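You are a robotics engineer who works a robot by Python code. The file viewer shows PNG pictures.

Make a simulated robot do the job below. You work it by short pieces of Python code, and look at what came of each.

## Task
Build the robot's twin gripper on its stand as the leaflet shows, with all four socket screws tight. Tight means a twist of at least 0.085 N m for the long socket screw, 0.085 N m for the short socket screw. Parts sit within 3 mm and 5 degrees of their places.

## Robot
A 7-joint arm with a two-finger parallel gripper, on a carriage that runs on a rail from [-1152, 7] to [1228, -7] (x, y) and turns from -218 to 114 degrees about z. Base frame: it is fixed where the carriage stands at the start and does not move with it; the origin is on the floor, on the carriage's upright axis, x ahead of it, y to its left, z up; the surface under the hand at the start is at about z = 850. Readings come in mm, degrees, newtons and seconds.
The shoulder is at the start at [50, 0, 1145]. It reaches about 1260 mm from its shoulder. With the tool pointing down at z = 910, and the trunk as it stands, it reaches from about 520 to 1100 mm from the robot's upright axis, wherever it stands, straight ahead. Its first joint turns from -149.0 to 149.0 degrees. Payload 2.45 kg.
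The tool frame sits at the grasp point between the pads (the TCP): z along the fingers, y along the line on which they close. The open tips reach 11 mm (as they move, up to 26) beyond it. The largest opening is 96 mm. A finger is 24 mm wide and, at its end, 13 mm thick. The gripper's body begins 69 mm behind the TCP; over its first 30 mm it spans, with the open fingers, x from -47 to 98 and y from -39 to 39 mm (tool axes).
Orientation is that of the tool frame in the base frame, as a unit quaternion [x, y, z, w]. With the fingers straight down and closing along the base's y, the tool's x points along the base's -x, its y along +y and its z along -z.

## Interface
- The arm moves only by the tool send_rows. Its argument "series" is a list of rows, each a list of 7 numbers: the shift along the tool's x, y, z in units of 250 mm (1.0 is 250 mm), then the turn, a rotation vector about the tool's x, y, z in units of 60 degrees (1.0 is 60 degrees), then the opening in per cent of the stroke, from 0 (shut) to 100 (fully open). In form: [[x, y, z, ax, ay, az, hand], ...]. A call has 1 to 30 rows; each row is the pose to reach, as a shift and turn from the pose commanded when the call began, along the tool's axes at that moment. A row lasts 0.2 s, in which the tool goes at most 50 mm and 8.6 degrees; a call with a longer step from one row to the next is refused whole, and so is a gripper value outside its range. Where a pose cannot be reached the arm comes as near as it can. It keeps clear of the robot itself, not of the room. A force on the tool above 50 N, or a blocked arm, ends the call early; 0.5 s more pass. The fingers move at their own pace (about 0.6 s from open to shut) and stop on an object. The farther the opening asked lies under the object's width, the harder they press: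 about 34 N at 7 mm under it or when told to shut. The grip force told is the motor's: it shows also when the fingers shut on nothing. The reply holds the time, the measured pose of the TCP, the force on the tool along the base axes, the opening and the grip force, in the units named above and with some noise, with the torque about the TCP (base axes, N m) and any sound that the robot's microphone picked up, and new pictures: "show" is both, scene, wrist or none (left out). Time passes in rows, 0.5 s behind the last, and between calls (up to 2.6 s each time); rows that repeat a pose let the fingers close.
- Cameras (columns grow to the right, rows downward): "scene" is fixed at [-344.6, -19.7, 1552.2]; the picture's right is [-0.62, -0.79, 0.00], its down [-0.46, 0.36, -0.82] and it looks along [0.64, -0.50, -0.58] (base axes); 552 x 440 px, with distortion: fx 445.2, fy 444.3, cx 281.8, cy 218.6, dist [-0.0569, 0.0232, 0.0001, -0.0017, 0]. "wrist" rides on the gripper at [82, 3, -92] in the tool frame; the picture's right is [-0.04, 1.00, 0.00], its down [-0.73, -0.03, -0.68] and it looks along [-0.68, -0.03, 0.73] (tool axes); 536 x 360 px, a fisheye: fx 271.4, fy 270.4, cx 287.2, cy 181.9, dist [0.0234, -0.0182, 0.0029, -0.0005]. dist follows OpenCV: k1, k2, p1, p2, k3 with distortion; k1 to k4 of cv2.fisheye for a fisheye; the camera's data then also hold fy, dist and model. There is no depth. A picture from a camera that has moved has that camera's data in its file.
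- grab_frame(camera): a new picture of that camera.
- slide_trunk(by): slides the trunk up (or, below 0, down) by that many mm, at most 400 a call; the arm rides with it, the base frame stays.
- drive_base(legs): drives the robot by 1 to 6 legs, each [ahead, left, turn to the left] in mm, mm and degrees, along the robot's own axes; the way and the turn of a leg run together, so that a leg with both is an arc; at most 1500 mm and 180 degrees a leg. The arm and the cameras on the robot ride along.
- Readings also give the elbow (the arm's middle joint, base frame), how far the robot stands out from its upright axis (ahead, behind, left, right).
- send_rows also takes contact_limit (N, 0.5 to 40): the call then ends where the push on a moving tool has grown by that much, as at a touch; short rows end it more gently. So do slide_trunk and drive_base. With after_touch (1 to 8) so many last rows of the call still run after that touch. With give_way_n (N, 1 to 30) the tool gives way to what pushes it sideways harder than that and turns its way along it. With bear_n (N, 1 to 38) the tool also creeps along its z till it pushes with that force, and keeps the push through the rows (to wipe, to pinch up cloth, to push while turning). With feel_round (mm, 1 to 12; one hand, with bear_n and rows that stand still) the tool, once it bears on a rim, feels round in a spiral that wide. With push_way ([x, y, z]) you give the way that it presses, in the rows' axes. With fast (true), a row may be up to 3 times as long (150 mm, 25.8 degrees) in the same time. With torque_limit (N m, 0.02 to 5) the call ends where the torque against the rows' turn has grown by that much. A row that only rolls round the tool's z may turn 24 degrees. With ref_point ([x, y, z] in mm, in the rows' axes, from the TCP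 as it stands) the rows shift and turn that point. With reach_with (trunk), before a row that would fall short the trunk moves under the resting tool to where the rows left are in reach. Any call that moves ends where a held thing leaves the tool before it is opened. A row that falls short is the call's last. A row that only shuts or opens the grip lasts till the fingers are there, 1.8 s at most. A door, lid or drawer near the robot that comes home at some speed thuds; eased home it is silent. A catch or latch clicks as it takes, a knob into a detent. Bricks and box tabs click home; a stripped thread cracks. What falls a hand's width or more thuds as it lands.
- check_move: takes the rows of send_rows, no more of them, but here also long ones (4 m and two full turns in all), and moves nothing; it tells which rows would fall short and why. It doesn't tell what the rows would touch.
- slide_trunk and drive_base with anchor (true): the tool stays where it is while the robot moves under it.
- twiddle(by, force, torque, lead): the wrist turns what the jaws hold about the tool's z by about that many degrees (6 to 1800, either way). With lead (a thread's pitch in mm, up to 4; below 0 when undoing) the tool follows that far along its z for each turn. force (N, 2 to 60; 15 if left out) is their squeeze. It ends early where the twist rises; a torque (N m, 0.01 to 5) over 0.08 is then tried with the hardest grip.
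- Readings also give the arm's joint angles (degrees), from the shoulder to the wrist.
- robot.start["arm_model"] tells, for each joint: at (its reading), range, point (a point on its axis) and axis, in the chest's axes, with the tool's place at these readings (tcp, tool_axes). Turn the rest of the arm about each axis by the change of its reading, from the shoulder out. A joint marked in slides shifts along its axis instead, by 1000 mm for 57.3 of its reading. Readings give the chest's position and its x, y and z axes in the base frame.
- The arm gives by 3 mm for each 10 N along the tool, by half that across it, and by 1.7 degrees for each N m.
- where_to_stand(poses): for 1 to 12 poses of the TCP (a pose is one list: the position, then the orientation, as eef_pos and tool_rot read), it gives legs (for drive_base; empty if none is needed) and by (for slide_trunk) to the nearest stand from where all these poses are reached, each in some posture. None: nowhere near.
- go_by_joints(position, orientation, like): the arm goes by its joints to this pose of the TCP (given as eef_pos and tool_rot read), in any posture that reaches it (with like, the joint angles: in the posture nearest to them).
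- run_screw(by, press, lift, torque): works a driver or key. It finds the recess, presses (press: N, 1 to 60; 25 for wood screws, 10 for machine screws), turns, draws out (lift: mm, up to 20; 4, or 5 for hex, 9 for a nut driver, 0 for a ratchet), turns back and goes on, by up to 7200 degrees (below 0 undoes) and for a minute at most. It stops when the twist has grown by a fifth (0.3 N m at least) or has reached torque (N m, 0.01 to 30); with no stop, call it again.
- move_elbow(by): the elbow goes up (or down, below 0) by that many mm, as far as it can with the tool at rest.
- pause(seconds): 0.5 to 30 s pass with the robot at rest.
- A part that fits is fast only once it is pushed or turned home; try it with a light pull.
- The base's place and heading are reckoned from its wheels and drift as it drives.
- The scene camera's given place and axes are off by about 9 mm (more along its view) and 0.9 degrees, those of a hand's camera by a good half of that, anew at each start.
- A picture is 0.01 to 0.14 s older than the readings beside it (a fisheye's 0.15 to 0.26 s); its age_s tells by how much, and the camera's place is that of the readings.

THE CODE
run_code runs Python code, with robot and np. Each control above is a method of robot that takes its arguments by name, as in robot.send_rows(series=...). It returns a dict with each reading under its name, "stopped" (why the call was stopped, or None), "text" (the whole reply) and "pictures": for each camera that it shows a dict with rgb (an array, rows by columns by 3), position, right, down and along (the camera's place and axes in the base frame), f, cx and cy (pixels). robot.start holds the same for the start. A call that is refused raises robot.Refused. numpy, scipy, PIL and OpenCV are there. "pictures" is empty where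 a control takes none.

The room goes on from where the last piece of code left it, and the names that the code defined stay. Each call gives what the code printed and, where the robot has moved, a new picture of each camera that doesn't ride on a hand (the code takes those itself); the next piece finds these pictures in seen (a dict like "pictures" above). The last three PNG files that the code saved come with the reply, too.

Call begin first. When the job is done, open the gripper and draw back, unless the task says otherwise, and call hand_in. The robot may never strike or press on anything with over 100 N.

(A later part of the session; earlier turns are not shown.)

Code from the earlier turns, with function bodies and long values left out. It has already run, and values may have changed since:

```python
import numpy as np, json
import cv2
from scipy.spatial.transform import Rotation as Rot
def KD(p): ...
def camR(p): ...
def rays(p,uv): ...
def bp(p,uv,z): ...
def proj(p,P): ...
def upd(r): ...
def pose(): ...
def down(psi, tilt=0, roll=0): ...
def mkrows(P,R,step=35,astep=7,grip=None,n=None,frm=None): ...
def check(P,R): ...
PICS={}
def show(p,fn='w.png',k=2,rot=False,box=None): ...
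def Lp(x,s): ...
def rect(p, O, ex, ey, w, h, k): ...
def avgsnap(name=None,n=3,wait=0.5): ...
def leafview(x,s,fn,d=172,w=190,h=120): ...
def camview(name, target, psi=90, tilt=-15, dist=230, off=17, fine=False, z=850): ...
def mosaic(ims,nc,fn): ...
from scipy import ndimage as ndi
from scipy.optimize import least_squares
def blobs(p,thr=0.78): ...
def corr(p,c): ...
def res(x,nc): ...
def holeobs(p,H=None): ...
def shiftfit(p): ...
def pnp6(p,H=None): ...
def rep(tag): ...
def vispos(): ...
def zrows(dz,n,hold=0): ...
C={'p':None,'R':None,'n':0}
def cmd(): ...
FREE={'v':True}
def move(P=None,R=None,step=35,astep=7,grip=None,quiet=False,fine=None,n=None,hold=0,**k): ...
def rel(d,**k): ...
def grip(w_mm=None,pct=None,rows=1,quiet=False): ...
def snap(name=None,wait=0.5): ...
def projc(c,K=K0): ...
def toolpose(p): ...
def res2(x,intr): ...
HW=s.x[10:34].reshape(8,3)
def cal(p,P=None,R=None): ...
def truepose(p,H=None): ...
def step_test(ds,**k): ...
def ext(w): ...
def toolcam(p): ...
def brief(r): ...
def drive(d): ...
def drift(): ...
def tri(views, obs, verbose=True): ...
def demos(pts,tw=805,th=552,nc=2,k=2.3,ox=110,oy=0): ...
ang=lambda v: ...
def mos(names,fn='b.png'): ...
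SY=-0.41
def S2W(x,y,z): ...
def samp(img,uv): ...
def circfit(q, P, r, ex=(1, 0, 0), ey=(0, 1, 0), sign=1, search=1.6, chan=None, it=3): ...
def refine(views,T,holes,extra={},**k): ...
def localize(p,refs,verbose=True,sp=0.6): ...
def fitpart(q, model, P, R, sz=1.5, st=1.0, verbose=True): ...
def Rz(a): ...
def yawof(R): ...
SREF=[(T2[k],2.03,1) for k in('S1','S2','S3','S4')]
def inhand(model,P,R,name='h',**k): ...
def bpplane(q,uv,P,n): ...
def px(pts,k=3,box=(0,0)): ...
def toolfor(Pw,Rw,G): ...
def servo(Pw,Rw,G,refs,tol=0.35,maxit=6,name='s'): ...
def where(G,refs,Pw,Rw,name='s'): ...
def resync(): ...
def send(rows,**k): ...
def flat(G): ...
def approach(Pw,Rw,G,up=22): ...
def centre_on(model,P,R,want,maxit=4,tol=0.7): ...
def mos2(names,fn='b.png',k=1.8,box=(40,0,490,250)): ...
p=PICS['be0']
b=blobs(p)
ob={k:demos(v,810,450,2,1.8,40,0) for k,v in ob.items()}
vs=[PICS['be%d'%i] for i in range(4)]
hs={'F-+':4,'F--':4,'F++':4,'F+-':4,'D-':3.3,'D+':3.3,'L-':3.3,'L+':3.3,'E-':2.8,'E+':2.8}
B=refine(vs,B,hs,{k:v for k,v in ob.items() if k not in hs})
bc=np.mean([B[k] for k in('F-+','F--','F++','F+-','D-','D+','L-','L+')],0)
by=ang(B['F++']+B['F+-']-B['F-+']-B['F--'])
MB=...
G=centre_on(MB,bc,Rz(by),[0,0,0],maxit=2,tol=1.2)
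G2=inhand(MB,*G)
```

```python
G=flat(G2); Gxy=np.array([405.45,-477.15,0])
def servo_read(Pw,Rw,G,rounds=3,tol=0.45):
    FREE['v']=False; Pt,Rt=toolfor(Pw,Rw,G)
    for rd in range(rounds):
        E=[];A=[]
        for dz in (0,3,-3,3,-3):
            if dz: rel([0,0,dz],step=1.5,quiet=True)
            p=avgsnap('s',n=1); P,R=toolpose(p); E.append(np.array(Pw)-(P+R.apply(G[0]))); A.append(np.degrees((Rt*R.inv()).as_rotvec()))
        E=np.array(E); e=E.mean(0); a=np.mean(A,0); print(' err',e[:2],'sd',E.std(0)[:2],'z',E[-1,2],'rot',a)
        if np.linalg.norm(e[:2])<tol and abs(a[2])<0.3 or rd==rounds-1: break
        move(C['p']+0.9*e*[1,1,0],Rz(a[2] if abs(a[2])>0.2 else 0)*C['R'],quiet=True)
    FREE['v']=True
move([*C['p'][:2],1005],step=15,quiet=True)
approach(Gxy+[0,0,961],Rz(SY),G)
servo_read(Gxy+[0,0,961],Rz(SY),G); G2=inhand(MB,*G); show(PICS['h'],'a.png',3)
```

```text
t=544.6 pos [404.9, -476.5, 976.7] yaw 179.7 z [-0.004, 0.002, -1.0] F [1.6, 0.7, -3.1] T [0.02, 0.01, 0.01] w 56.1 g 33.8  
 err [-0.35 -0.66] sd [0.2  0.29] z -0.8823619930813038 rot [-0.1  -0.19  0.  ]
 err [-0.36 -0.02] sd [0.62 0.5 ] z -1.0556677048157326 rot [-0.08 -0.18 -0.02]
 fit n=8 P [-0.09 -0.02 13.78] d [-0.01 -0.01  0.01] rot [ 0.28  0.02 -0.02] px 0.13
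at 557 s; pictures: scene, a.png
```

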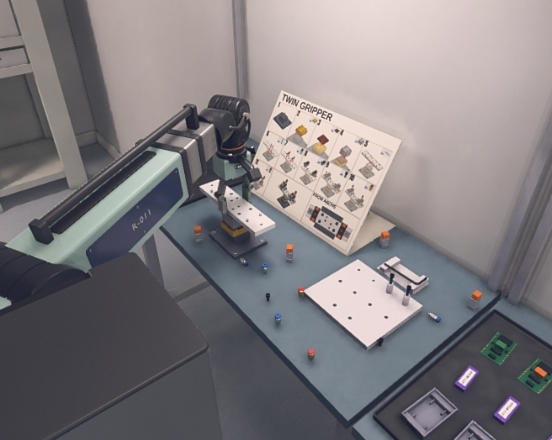

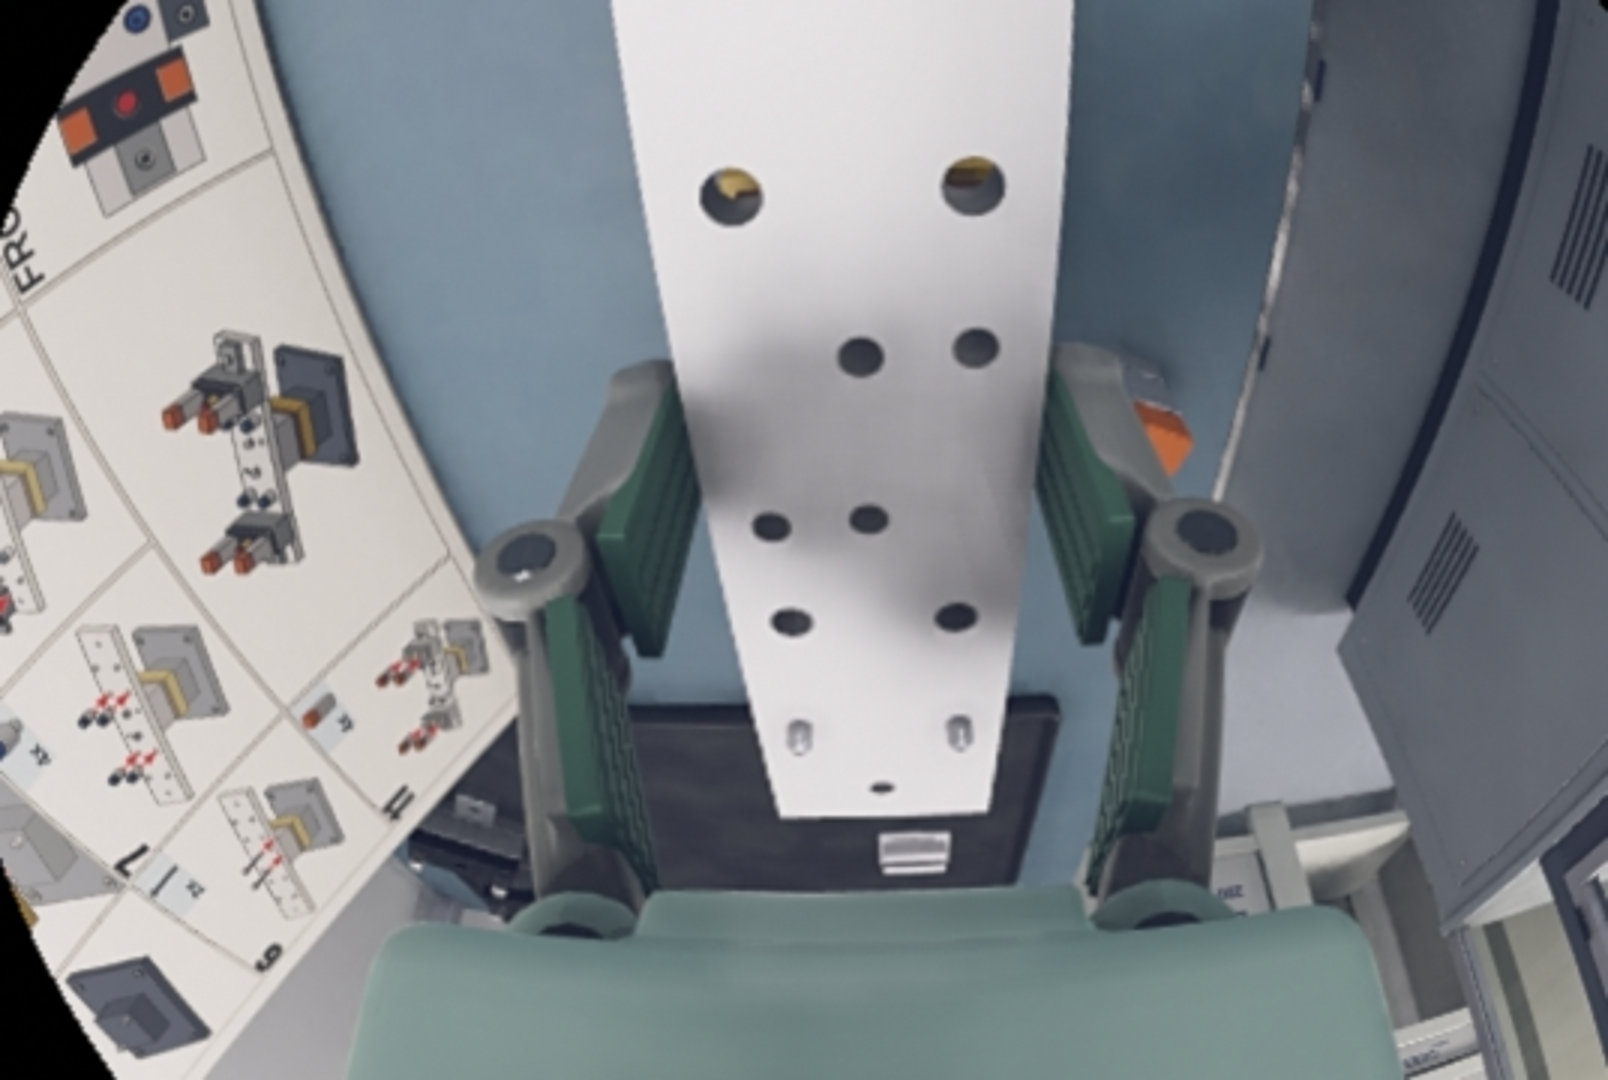

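```python
FREE['v']=False
r=rel([0,0,-14],step=1.5,contact_limit=8)
where(inhand(MB,*G),[],Gxy+[0,0,952.8],Rz(SY))
r=rel([0,0,-4],step=1,contact_limit=14)
where(inhand(MB,*G),[],Gxy+[0,0,952.8],Rz(SY))
```

```text
t=559.1 pos [405.7, -477.6, 966.1] yaw 179.5 z [0.002, -0.004, -1.0] F [-1.3, -0.3, -0.5] T [-0.03, -0.04, 0.04] w 56.1 g 33.2 STOP:stopped in row 10: touch 
 fit n=8 P [-0.09 -0.02 13.79] d [-0.01 -0.01  0.  ] rot [ 0.26  0.02 -0.02] px 0.12
no refs
 part-target [ 1.03 -0.02 -0.45] rot [-0.05 -0.07 -0.08] F [-1.04, -0.99, 0.15] T [-0.04, -0.02, -0.02]
t=561.1 pos [404.4, -476.8, 966.5] yaw 179.5 z [0.002, -0.004, -1.0] F [-0.8, 0.5, 10.9] T [0.05, 0.02, -0.02] w 56.1 g 33.8  
 fit n=8 P [-0.08 -0.02 13.77] d [-0.02 -0.01  0.02] rot [ 0.28  0.03 -0.02] px 0.12
no refs
 part-target [ 0.21  0.12 -0.24] rot [ 0.02 -0.05 -0.08] F [-1.65, 0.32, 11.01] T [0.0, 0.05, -0.04]
at 562 s; pictures: scene
```

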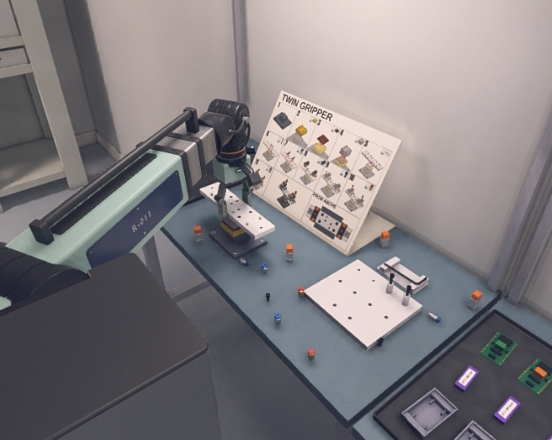

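```python
rel([0,0,3.3],step=2); grip(70); FREE['v']=True; rel([0,0,35],step=10); grip(96)
MB2=MB+[((-106.55,0,0),2.85,1),((106.55,0,0),2.85,1)]
res_=[]
for i,(ps,ti,di) in enumerate([(170,-10,180),(125,-10,180),(90,-10,180),(90,-22,190)]):
    p=camview('bm%d'%i,(405,-477,953),psi=ps,tilt=ti,dist=di,off=15); q=localize(p,SREF); res_.append(fitpart(q,MB2,Gxy+[0,0,952.7],Rz(SY)))
BP=np.mean([f[0] for f in res_],0); BR=Rot.concatenate([f[1] for f in res_]).mean(); print(BP,np.degrees(BR.as_rotvec()))
show(PICS['bm3'],'a.png',3)
move([150,-540,1030],down(90),quiet=True)
for i,(ps,ti,di) in enumerate([(90,0,170),(135,0,170),(45,0,170),(90,25,190)]):
    camview('ls%d'%i,(15,-625,910),psi=ps,tilt=ti,dist=di,off=12)
mos(['ls%d'%i for i in range(4)])
```

```text
t=562.7 pos [404.4, -476.9, 966.5] yaw 179.5 z [0.002, -0.004, -1.0] F [-2.0, 0.9, 2.9] T [-0.02, -0.03, 0.0] w 56.1 g 33.3  
t=564.0 pos [404.4, -476.9, 966.6] yaw 179.5 z [0.002, -0.006, -1.0] F [-0.12, 0.1, -0.12] T [0.03, 0.03, 0.04] w 70.2 g 0.0  
t=565.3 pos [405.3, -477.1, 1000.4] yaw 179.5 z [0.002, -0.006, -1.0] F [0.4, -0.3, -0.5] T [-0.03, -0.02, -0.03] w 70.2 g 0.2  
t=566.1 pos [405.3, -477.1, 1000.4] yaw 179.5 z [0.006, 0.002, -1.0] F [-0.04, -0.15, -0.26] T [-0.01, 0.01, 0.01] w 95.6 g 0.0  
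bm0 [ 413.5 -481.3 1019.4]
 loc n=1 corr [ 0.78 -0.53  0.09] px 0.05
 fit n=9 P [ 407.25 -476.86  952.88] d [1.8  0.3  0.18] rot [-0.33 -0.37  0.06] px 0.16
bm1 [ 406.6 -486.9 1019.3]
 loc n=2 corr [0.79 1.36 0.07] px 0.04
 fit n=9 P [ 406.05 -476.62  953.22] d [0.6  0.53 0.52] rot [ 0.37 -0.05 -0.02] px 0.11
bm2 [ 402.8 -484.7 1020.5]
 loc n=2 corr [0.62 0.34 0.13] px 0.04
 fit n=10 P [ 406.29 -476.56  953.68] d [0.83 0.59 0.98] rot [ 0.79 -0.04  0.03] px 0.15
bm3 [ 403.9 -496.7 1023.3]
 loc n=2 corr [-0.23 -0.35 -0.11] px 0.07
 fit n=10 P [ 406.45 -476.52  953.52] d [1.   0.64 0.82] rot [ 0.39 -0.02  0.04] px 0.22
[ 406.51 -476.64  953.33] [ 0.31 -0.12 -0.38]
ls0 [  12.6 -618.9  962.7]
ls1 [   6.8 -622.4  963.1]
ls2 [  16.8 -619.2  964.1]
ls3 [  11.4 -580.2  968.1]
at 586 s; pictures: scene, a.png, b.png
```

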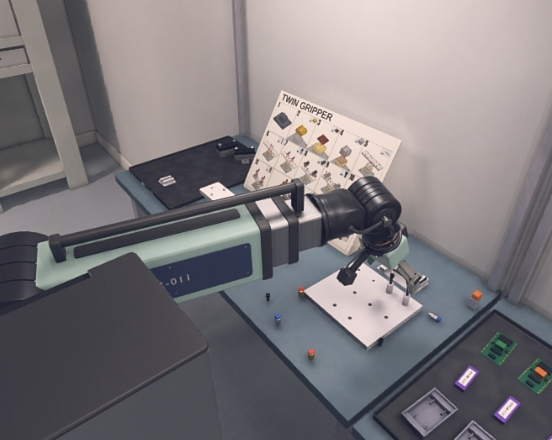

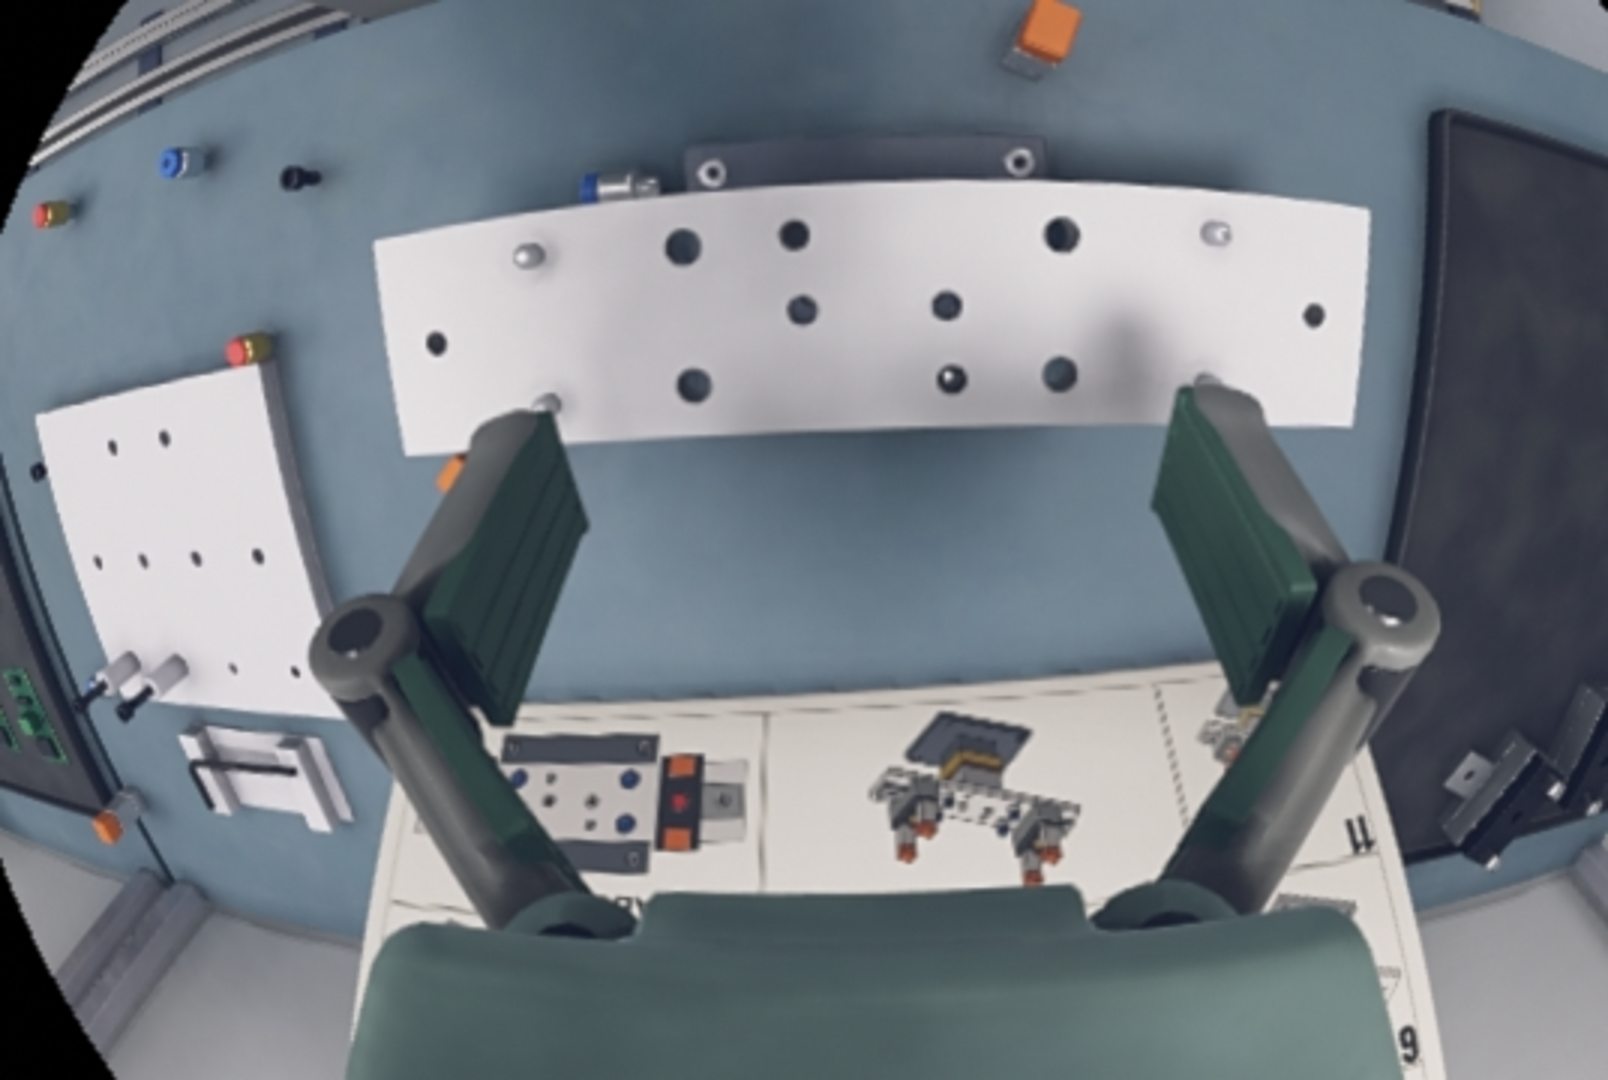

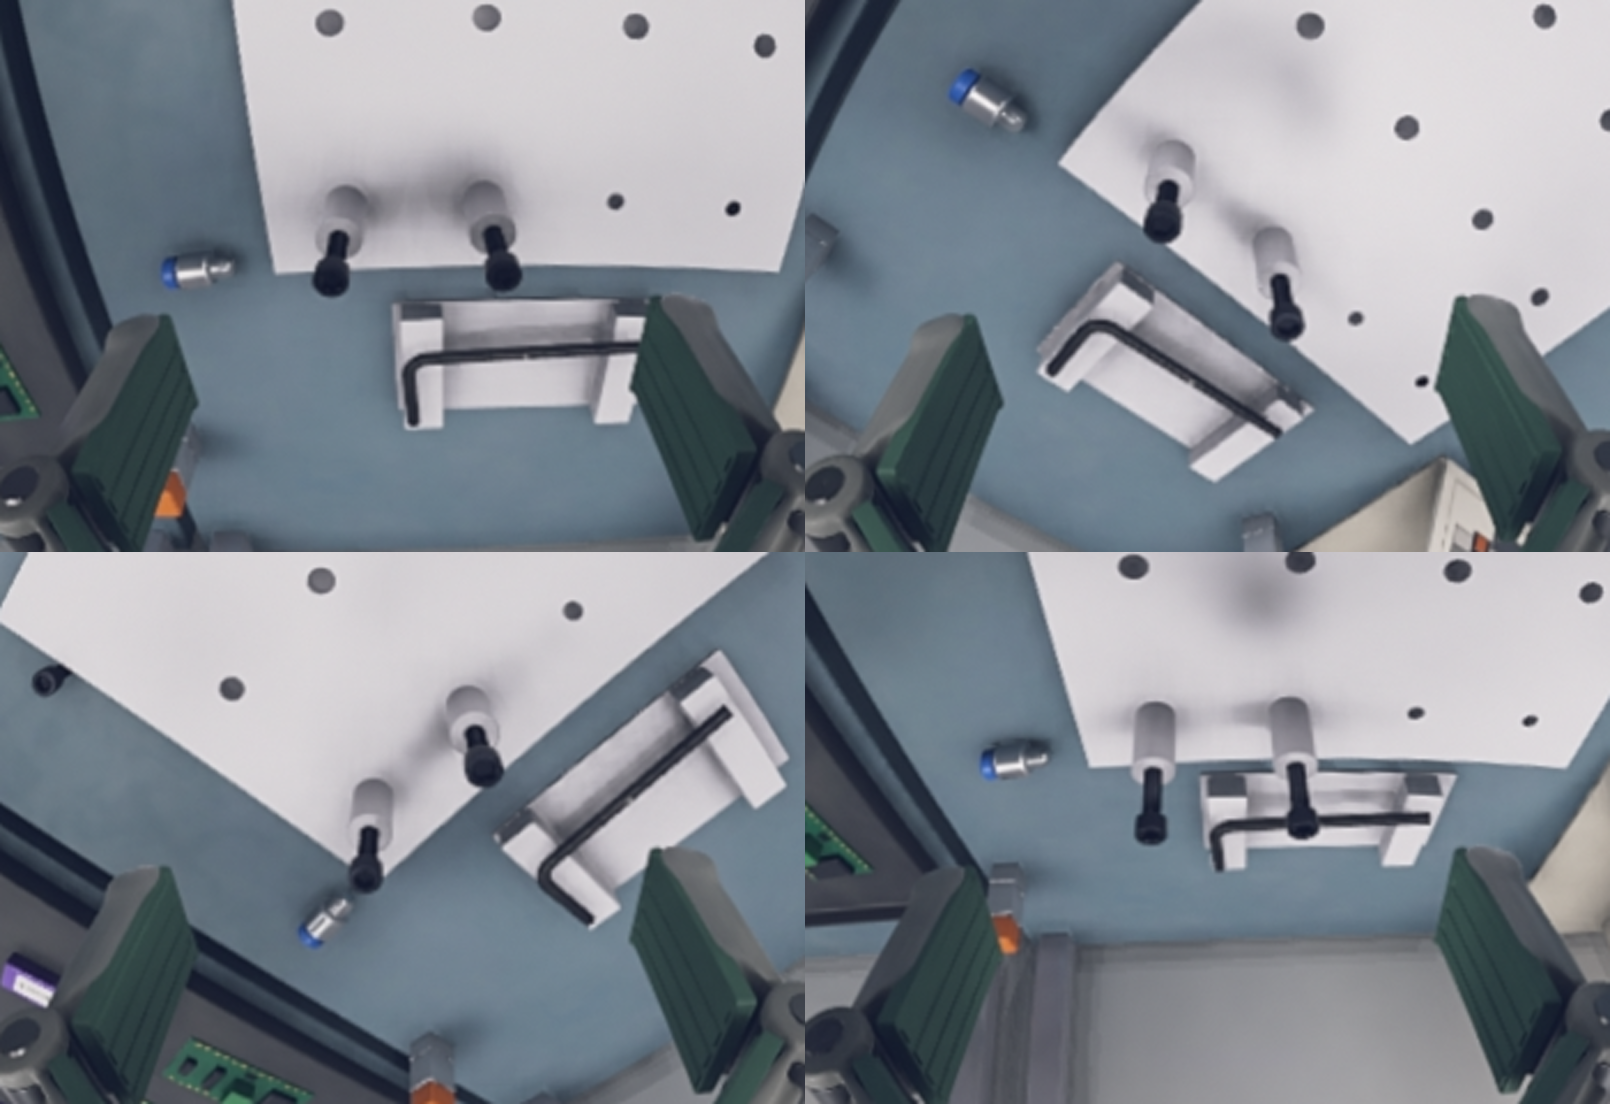

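```python
TH=np.linspace(0,2*np.pi,32,endpoint=False)
def cyl(z0,z1,r0,r1=None):
    r1=r0 if r1 is None else r1
    return np.r_[np.c_[r0*np.cos(TH),r0*np.sin(TH),np.full(32,z0)],np.c_[r1*np.cos(TH),r1*np.sin(TH),np.full(32,z1)]]
def box(x0,x1,y0,y1,z0,z1): return np.array([[x,y,z] for x in(x0,x1) for y in(y0,y1) for z in(z0,z1)],float)
def hulls(q,solids):
    out=[]
    for S_ in solids:
        uv=projc((S_-q['position'])@camR(q)); idx=cv2.convexHull(uv.astype(np.float32),returnPoints=False).ravel(); h=uv[idx]
        e=np.roll(h,-1,0)-h; L=np.linalg.norm(e,axis=1); k=L>1e-3; h=h[k]; e=e[k]; L=L[k]
        n=np.c_[e[:,1],-e[:,0]]/L[:,None]
        if ((h-h.mean(0))*n).sum()<0: n=-n
        out.append((h,e,L,n))
    return out
def sdfs(H,pts): return np.stack([((pts[:,None,:]-h[None])*n[None]).sum(2).max(1) for h,e,L,n in H],1)
def contour(H,own=False):
    P=[];N=[];I=[]
    for i,(h,e,L,n) in enumerate(H):
        cs=np.r_[0,np.cumsum(L)]; s=np.arange(0.3,cs[-1],0.9); j=np.searchsorted(cs,s)-1; p=h[j]+e[j]*((s-cs[j])/L[j])[:,None]
        d=sdfs(H,p); d[:,i]=9
        if own: d[:,:i]=9     # later solids hide earlier ones only
        k=d.min(1)>0.8; P.append(p[k]); N.append(n[j][k]); I.append(np.full(k.sum(),i))
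    return np.vstack(P),np.vstack(N),np.concatenate(I)
def findedges(q,P,N,rng,gamma=1.0):
    if '_sp' not in q or q.get('_g')!=gamma:
        im=255*(q['rgb'].astype(np.float32)/255)**gamma; q['_sp']=[ndi.spline_filter(im[...,c],3) for c in range(3)]; q['_g']=gamma
    t=np.arange(-rng-1,rng+1.01,0.25); U=P[:,None,:]+N[:,None,:]*t[None,:,None]; T_=np.c_[-N[:,1],N[:,0]]
    V=0
    for o in (-.7,0,.7):
        W=U+o*T_[:,None,:]; V=V+np.stack([ndi.map_coordinates(s,[W[...,1],W[...,0]],order=3,prefilter=False,mode='nearest') for s in q['_sp']],-1)/3
    g=np.linalg.norm(np.gradient(V,0.25,axis=1),axis=2)
    pk=np.zeros_like(g,bool); pk[:,1:-1]=(g[:,1:-1]>=g[:,:-2])&(g[:,1:-1]>=g[:,2:]); pk&=(np.abs(t)<=rng)[None]
    sc=np.where(pk,np.sqrt(g)*np.exp(-0.5*(t/(0.8*rng))**2),0); j=sc.argmax(1); ok=sc.max(1)>0; j=np.clip(j,1,len(t)-2); a=np.arange(len(j))
    y0,y1,y2=g[a,j-1],g[a,j],g[a,j+1]; off=t[j]+0.25*np.clip(0.5*(y0-y2)/np.minimum(y0-2*y1+y2,-1e-6),-1,1)
    w=np.clip((y1-3)/15,0,1)*ok
    return P+N*off[:,None],w
def edgefit(qs,build,x0,sd,rngs=(4,2.5,1.5,1.2),mask=None,fn=None,own=False,use=None,gamma=1.0,zoom=None):
    x0=np.array(x0,float); sd=np.array(sd,float); fr=sd>0; x=x0.copy()
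    for rng in rngs:
        D=[]
        for q in qs:
            P,N,I=contour(hulls(q,build(x)),own); k=(P[:,0]>3)&(P[:,0]<532)&(P[:,1]>2)&(P[:,1]<356)
            if use is not None: k&=np.isin(I,use)
            if mask is not None: k&=mask(q,P)
            if k.sum()==0: D.append(None); continue
            E,w=findedges(q,P[k],N[k],rng,gamma); D.append((E,w,I[k]))
        def f(z):
            xx=x0.copy(); xx[fr]=z; S_=build(xx); out=[]
            for q,d in zip(qs,D):
                if d is None: continue
                s=sdfs(hulls(q,S_),d[0]); out.append(s[np.arange(len(s)),d[2]]*d[1]/0.3)
            return np.concatenate(out+[np.repeat((z-x0[fr])/sd[fr],4)*0.7])
        def jac(z):
            f0=f(z); return np.stack([(f(z+0.02*np.eye(len(z))[i])-f0)/0.02 for i in range(len(z))],1)
        s=least_squares(f,x[fr],jac=jac,loss='cauchy',f_scale=1.0 if rng<2 else 2.5,max_nfev=12); x[fr]=s.x
    if fn: overlay(qs,build(x),fn,D,zoom)
    return x
def overlay(qs,solids,fn,D=None,zoom=None):
    tiles=[]; sz=520 if len(qs)>2 else 760
    for i,q in enumerate(qs):
        H=hulls(q,solids); a=np.vstack([h[0] for h in H]); c=(a.min(0)+a.max(0))/2; r=zoom or max((a.max(0)-a.min(0)).max()/2+10,22); k=sz/(2*r)
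        M=np.array([[k,0,sz/2-k*c[0]],[0,k,sz/2-k*c[1]]]); im=cv2.warpAffine((255*(q['rgb']/255.)**0.7).astype(np.uint8),M,(sz,sz),flags=cv2.INTER_CUBIC)
        for h in H: cv2.polylines(im,[np.round((h[0]*k+M[:,2])*8).astype(np.int32)],True,(0,255,0),1,cv2.LINE_AA,3)
        if D is not None and D[i] is not None:
            for e,w in zip(D[i][0],D[i][1]):
                if w>0.3: cv2.circle(im,tuple(np.round(e*k+M[:,2]).astype(int).tolist()),1,(255,0,0),-1)
        tiles.append(im)
    mosaic(tiles,min(len(tiles),3 if len(tiles)!=4 else 2),fn)
def place(solids,P,R): return [np.array(P)+R.apply(s) for s in solids]
WREF=[(h,3.9 if i<6 else 2.7,1) for i,h in enumerate(HW)]
p=PICS['cal15']; print([round(circfit(cal(p),h,3.3)[1],2) for h in HW])
ob={'A':[(502,274),(1287,323),(485,769),(1302,827)],'B':[(331,278),(1162,226),(366,877),(1151,832)],'sA':[(493,232),(1279,280),(474,733),(1297,766)],'sB':[(339,237),(1169,185),(371,832),(1153,771)]}
vs=[PICS['ls%d'%i] for i in range(4)]; LS=tri(vs,{k:demos(v) for k,v in ob.items()})
```

```text
[np.float64(4.28), np.float64(4.18), np.float64(4.14), np.float64(4.11), np.float64(4.1), np.float64(3.99), np.float64(2.79), np.float64(2.73)]
A [  37.2  -625.95  911.71] max px err 0.37
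B [  -7.65 -625.66  911.73] max px err 0.80
sA [  37.39 -625.47  888.12] max px err 0.58
sB [  -7.64 -625.4   887.53] max px err 1.09
at 586 s; pictures: none, as the robot has not moved
```

```python
WREF=[(h,4.13 if i<6 else 2.76,1) for i,h in enumerate(HW)]
qs=[localize(p,WREF) for p in vs]
def tilt(a,b): return Rot.from_rotvec(np.radians([a,b,0]))
def bscrew(x): return place([cyl(-x[6],0,x[5]),cyl(-x[8],-x[6],x[7])],x[:3],tilt(x[3],x[4]))
XA=edgefit(qs,bscrew,[*LS['A'],0,0,4.8,6,2.7,23.7],[2,2,2,3,3,1,2,1,1],fn='a.png'); print(XA)
XB=edgefit(qs,bscrew,[*LS['B'],0,0,4.8,6,2.7,23.7],[2,2,2,3,3,1,2,1,1],fn='b.png'); print(XB)
```

```text
loc n=6 corr [-0.04  0.44  0.32] px 0.11
 loc n=8 corr [0.34 0.46 0.04] px 0.11
 loc n=3 corr [-0.07  0.43  0.33] px 0.13
 loc n=4 corr [-0.54  0.03 -0.22] px 0.08
[  37.18 -625.26  913.44    0.27    0.12    4.67    5.28    2.85   24.54]
[  -7.85 -625.01  913.47    0.68   -0.22    4.66    5.65    2.86   24.49]
at 586 s; pictures: a.png, b.png
```

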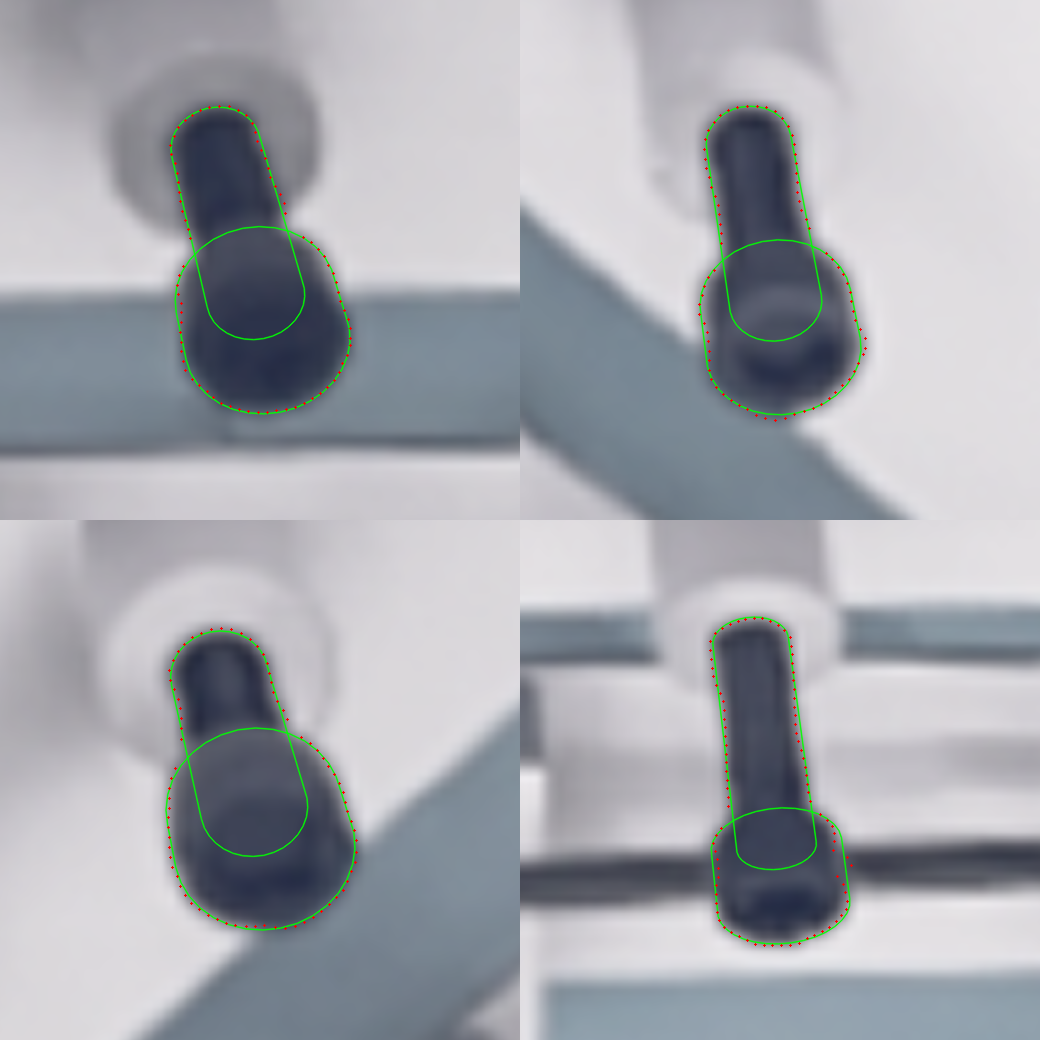

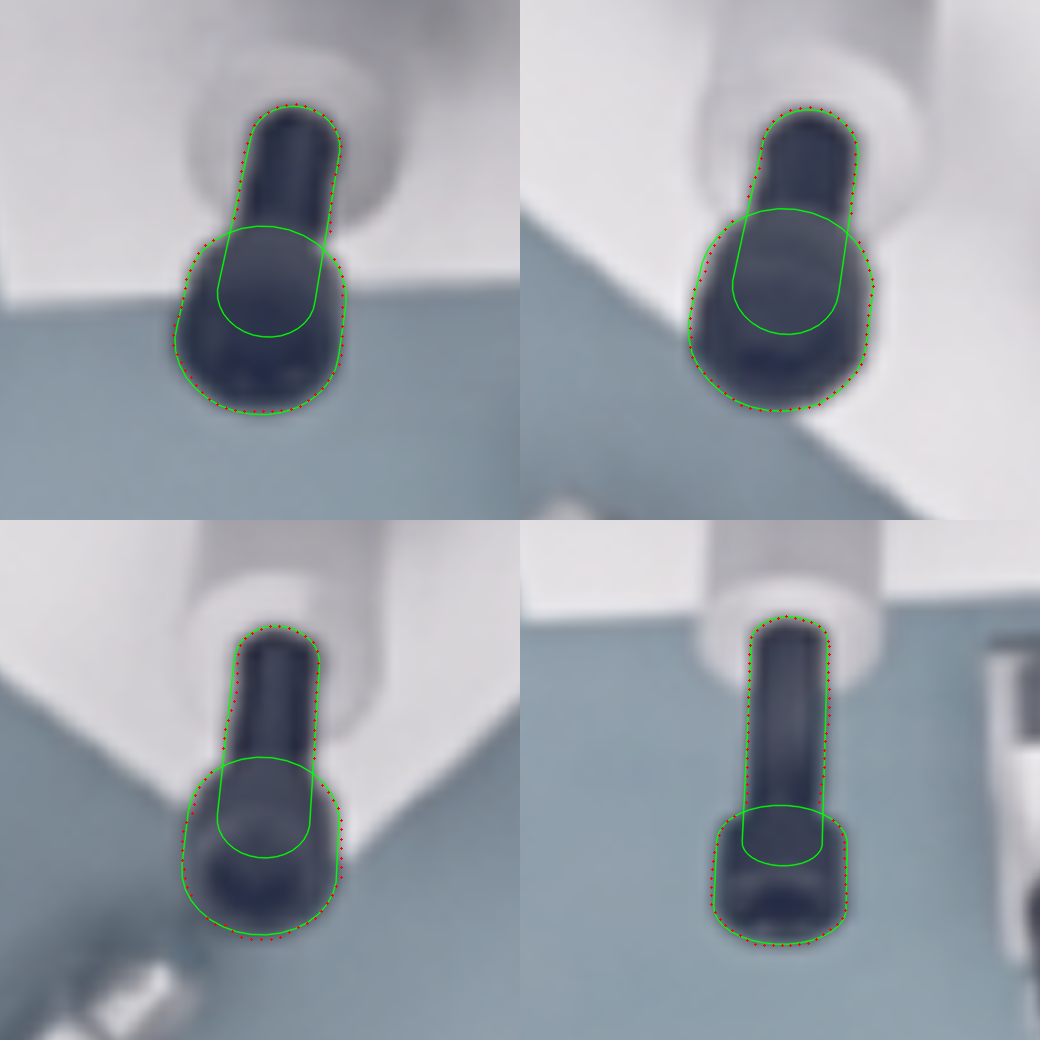

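```python
def goto_true(P,R,refs,tol=0.35,maxit=6,name='g',ztol=0.6):
    FREE['v']=False
    for it in range(maxit):
        p=avgsnap(name,n=2); q=localize(p,refs,verbose=False); e=np.array(P)-q['P']; print(' err',e,'n',q.get('n'),'rot',np.degrees((R*q['Rt'].inv()).as_rotvec()))
        if (np.linalg.norm(e[:2])<tol and abs(e[2])<ztol) or it==maxit-1: break
        rel(e*[1,1,abs(e[2])>ztol*0.7]*(1 if it<1 else 0.8),step=1.5,quiet=True)
    FREE['v']=True; return q
move([XA[0],XA[1],975],down(90),grip=100*24/96)
move([XA[0],XA[1],948],step=6,quiet=True); move([XA[0],XA[1],936.5],step=2,contact_limit=4)
q=goto_true([XA[0],XA[1],935.4],down(90),WREF); show(PICS['g'],'a.png',6,box=(200,50,380,200))
```

```text
t=587.7 pos [37.2, -624.8, 974.5] yaw 89.9 z [-0.001, 0.007, -1.0] F [0.7, -0.1, 0.4] T [0.0, 0.0, -0.02] w 23.9 g 0.0  
t=590.6 pos [37.9, -625.3, 937.0] yaw 89.9 z [-0.001, 0.007, -1.0] F [0.3, -0.5, -1.1] T [0.0, 0.01, -0.01] w 23.9 g 0.0  
 err [-0.81  1.12 -1.44] n 4 rot [-0.31  0.01  0.13]
 err [-0.03  0.47  0.28] n 4 rot [-0.34 -0.    0.13]
 err [-0.05  0.46  0.25] n 4 rot [-0.34 -0.    0.13]
 err [-0.73 -0.28  0.25] n 4 rot [-0.35 -0.03  0.13]
 err [ 0.11 -0.93  0.24] n 5 rot [-0.34 -0.01  0.12]
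 err [-0.03  0.16  0.24] n 4 rot [-0.37 -0.03  0.13]
at 596 s; pictures: scene, a.png
```

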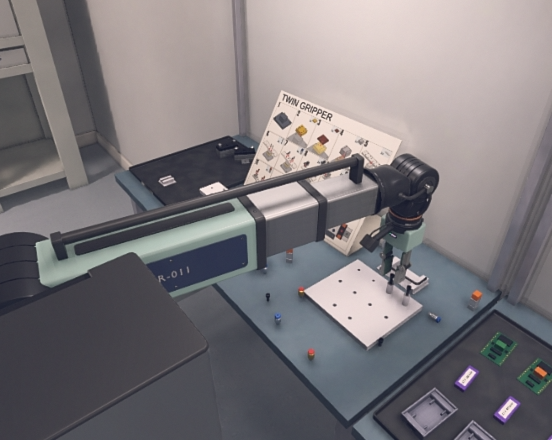

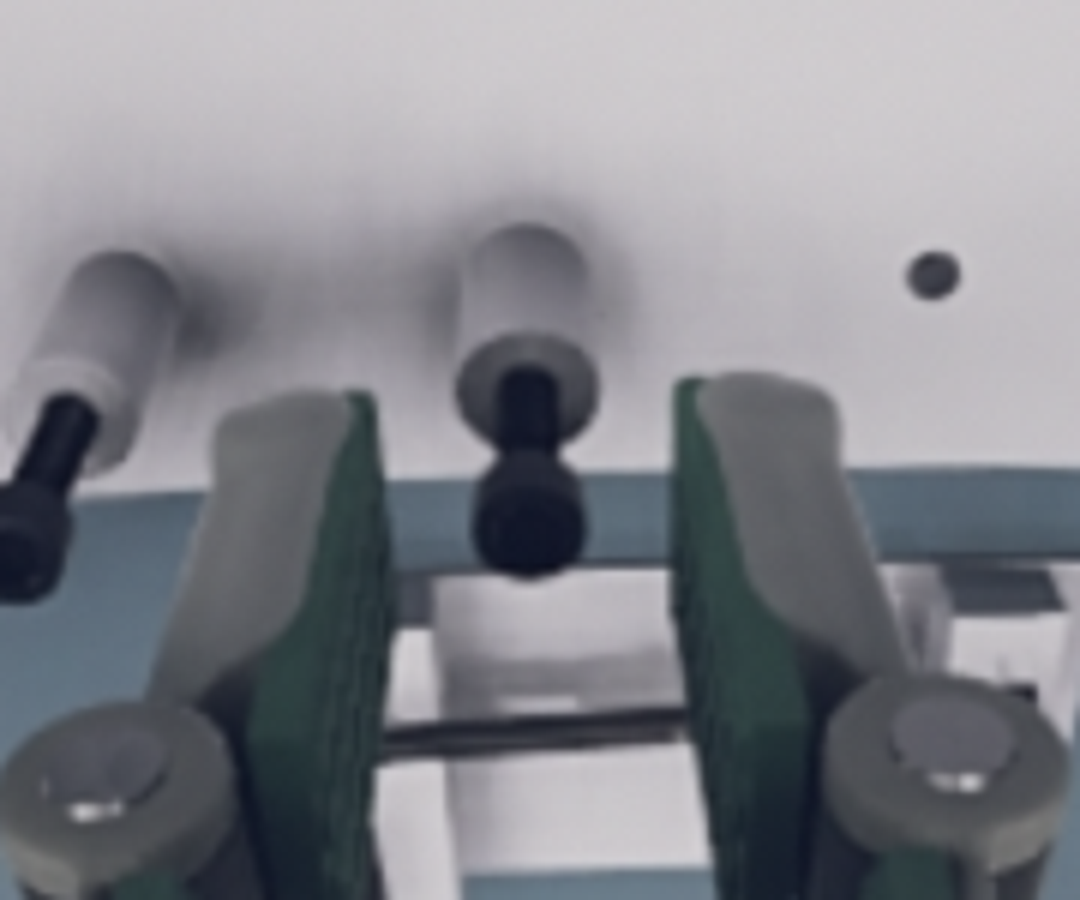

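```python
Hd=q['Rt'].inv().apply(XA[:3]-q['P']); print('head top in tool',Hd)
grip(14); grip(pct=0,rows=2)
FREE['v']=False
r=rel([0,0,42],step=3,contact_limit=8)
FREE['v']=True
rel([0,0,14],step=7)
move([70,-585,C['p'][2]],step=15)
p=avgsnap('h',n=4); show(p,'a.png',6,box=(200,30,380,180))
```

```text
head top in tool [ 0.02 -0.02 21.72]
t=596.8 pos [35.7, -625.0, 934.7] yaw 89.9 z [-0.001, 0.007, -1.0] F [-0.15, -0.34, -0.08] T [0.01, -0.05, 0.01] w 13.9 g 0.1  
t=597.6 pos [35.7, -624.9, 935.0] yaw 89.9 z [-0.001, 0.007, -1.0] F [0.11, 0.07, 0.72] T [0.01, 0.02, 0.0] w 8.7 g 33.7  
t=601.1 pos [37.1, -625.3, 978.0] yaw 89.9 z [-0.001, 0.007, -1.0] F [-1.0, 0.0, -1.2] T [0.03, -0.02, 0.01] w 8.7 g 33.8  
t=602.1 pos [36.3, -623.8, 992.4] yaw 89.9 z [-0.001, 0.004, -1.0] F [-0.4, 0.8, -0.4] T [0.0, -0.03, -0.03] w 8.7 g 34.2  
t=603.4 pos [68.9, -586.5, 992.4] yaw 89.9 z [-0.001, 0.004, -1.0] F [0.4, 0.0, 0.2] T [0.0, -0.05, -0.02] w 8.7 g 33.8
at 604 s; pictures: scene, a.png
```

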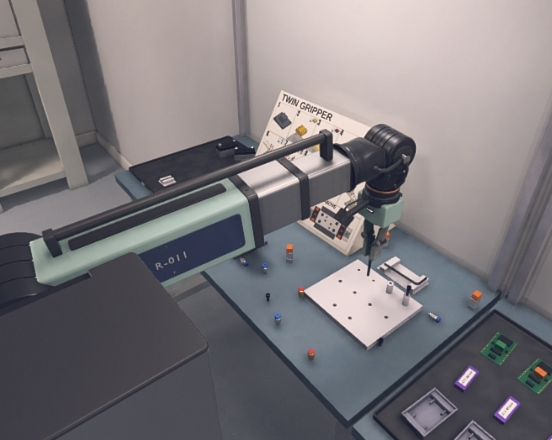

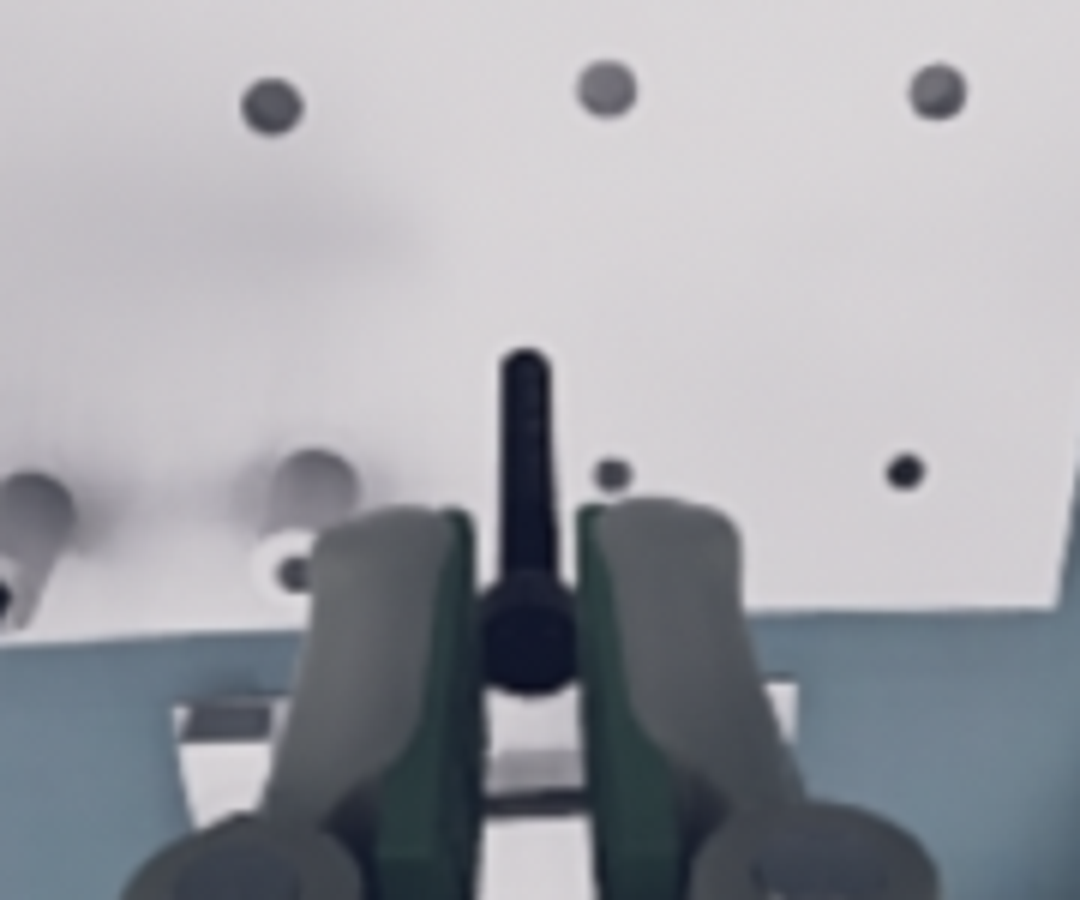

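```python
FLIP=Rot.from_euler('x',180,degrees=True)
def bscrew_t(x): return place([cyl(-5.5,0,4.66),cyl(-x[5],-5.5,x[6])],x[:3],tilt(x[3],x[4])*FLIP)
def between(w):
    def m(q,P):
        d=rays(q,P); t=(5-q['position'][0])/d[:,0]; X=q['position']+d*t[:,None]
        t2=(12-q['position'][0])/d[:,0]; X2=q['position']+d*t2[:,None]
        return (np.abs(X[:,1])<w/2-0.9)|(X2[:,2]>28.5)
    return m
qh=toolcam(PICS['h'])
x=edgefit([qh],bscrew_t,[*Hd,0,0,60,2.8],[0.3,0.3,0.3,1,0,5,0.5],fn='a.png',mask=between(8.7),rngs=(6,4,2.5,1.5,1.2)); print(x)
def tip_of(x,L): return x[:3]+(tilt(x[3],x[4])*FLIP).apply([0,0,-L])
print(tip_of(x,x[5]))
```

```text
[ 0.03  0.08 21.74  0.23  0.   57.62  2.73]
[ 0.03 -0.16 79.37]
at 604 s; pictures: a.png
```

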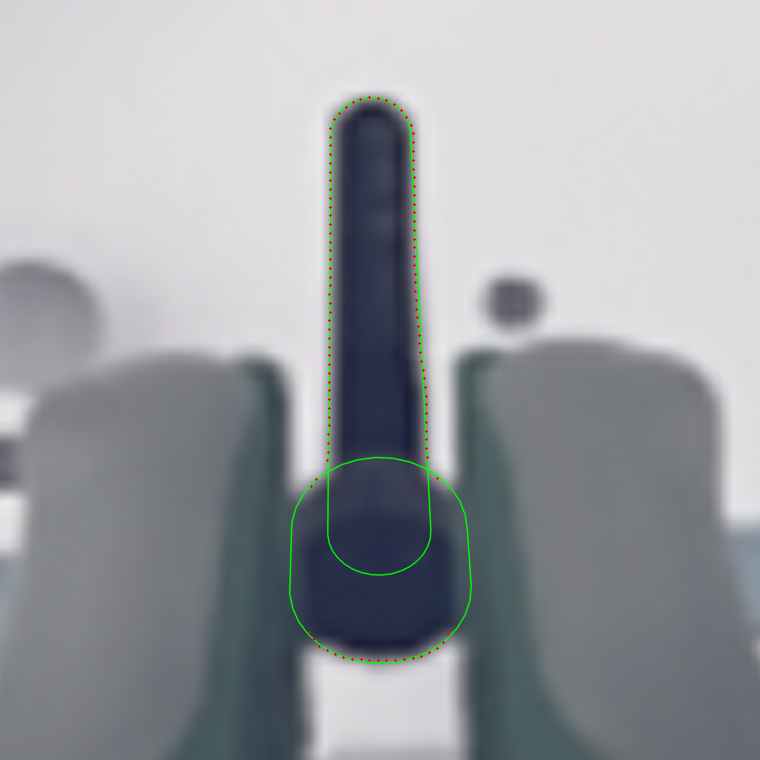

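```python
BP=np.array([406.3,-476.6,953.3]); BR=Rz(-0.38)
def B2W(x,y,z=0): return BP+BR.apply([x,y,z])
def brefs(skip=()): return [(B2W(*m[0]),m[1],1) for m in MB2 if not any(np.hypot(m[0][0]-s[0],m[0][1]-s[1])<3 for s in skip)]
def servo(Pw,Rw,G,refs,tol=0.35,maxit=7,name='s',ztol=1.0):
    Pt,Rt=toolfor(Pw,Rw,G); FREE['v']=False
    for it in range(maxit):
        p=avgsnap(name,n=2); q=localize(p,refs,verbose=False)
        e=np.array(Pw)-(q['P']+q['Rt'].apply(G[0])); er=(Rt*q['Rt'].inv()).as_rotvec()
        print(' err',e,np.degrees(er),'n',q.get('n'))
        if (np.linalg.norm(e[:2])<tol and abs(e[2])<ztol and np.degrees(np.abs(er).max())<0.4) or it==maxit-1: break
        g=1.0 if it<1 else 0.8
        Rn_=Rot.from_rotvec(0.7*er*(np.degrees(np.abs(er))>0.28))*C['R']
        Pn=C['p']+C['R'].apply(G[0])+g*e*[1,1,abs(e[2])>0.6*ztol]-Rn_.apply(G[0])
        move(Pn,Rn_,quiet=True)
    FREE['v']=True
    return q,e
TIPA=tip_of(x,x[5]); G=(TIPA,down(90).inv())
move([70,-560,1065],step=20,quiet=True)
approach(B2W(15.95,0,4),Rot.identity(),G)
q,e=servo(B2W(15.95,0,4),Rot.identity(),G,brefs([(16,0)]),tol=0.3)
x2=edgefit([toolcam(PICS['s'])],bscrew_t,x,[0.1,0.1,0.1,0.5,0.5,0,0],mask=between(8.7),rngs=(1.5,1.2)); print(tip_of(x2,x2[5]))
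show(PICS['s'],'a.png',6,box=(200,30,380,180))
```

```text
t=610.5 pos [422.3, -476.3, 1036.4] yaw 89.8 z [0.001, -0.001, -1.0] F [0.0, 0.5, -0.7] T [0.04, 0.01, 0.02] w 8.7 g 33.9  
 err [-0.51  0.83 -0.47] [0.04 0.08 0.12] n 8
 err [-0.34 -0.56 -0.53] [0.03 0.14 0.12] n 8
 err [0.28 0.25 0.55] [0.06 0.11 0.14] n 8
 err [0.28 0.22 0.53] [0.06 0.11 0.13] n 8
 err [-0.41 -0.52 -0.18] [0.09 0.09 0.12] n 8
 err [ 0.22  0.25 -0.13] [0.02 0.1  0.14] n 8
 err [-0.46 -0.48 -0.01] [0.09 0.07 0.15] n 8
[ 0.83 -0.18 79.34]
at 617 s; pictures: scene, a.png
```

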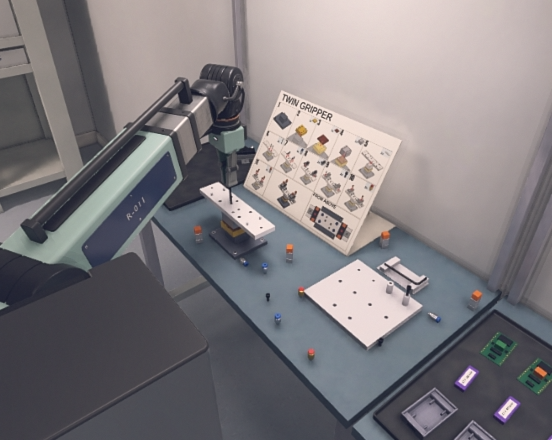

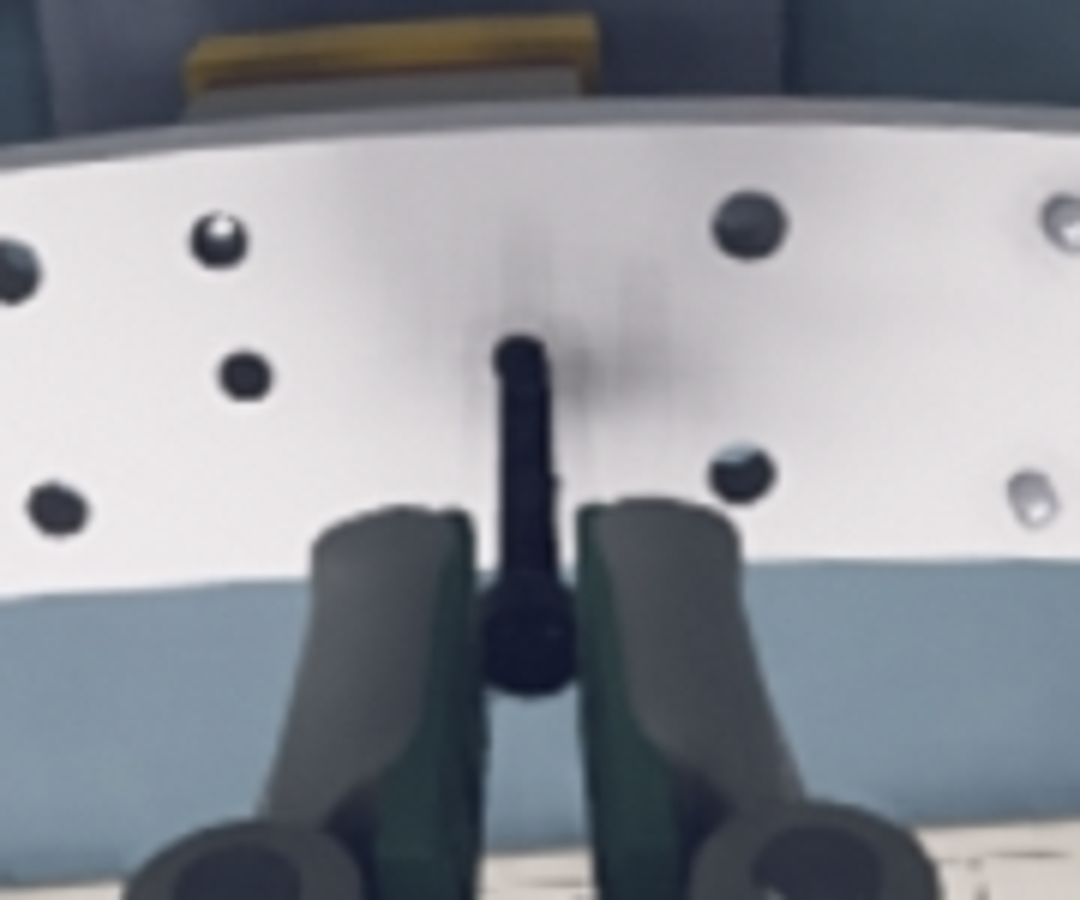

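```python
q,e=servo(B2W(15.95,0,4),Rot.identity(),G,brefs([(16,0)]),tol=0.42)
FREE['v']=False
r=rel([0,0,-12],step=1,contact_limit=3)
where(G,brefs([(16,0)]),B2W(15.95,0,0),Rot.identity()); show(PICS['s'],'a.png',6,box=(200,30,380,180))
```

```text
err [-0.44 -0.49  0.01] [0.09 0.07 0.15] n 8
 err [ 0.23  0.25 -0.02] [0.08 0.1  0.15] n 8
t=621.7 pos [422.0, -476.9, 1025.2] yaw 89.8 z [0.001, -0.001, -1.0] F [0.0, -0.8, 0.4] T [0.0, -0.02, 0.0] w 8.7 g 33.7  
 loc n=7 corr [ 0.52 -0.59 -0.34] px 0.18
 part-target [ 0.28 -0.61 -8.48] rot [-0.07 -0.09 -0.12] F [0.03, 0.08, -0.11] T [-0.04, 0.01, -0.02]
at 622 s; pictures: scene, a.png
```

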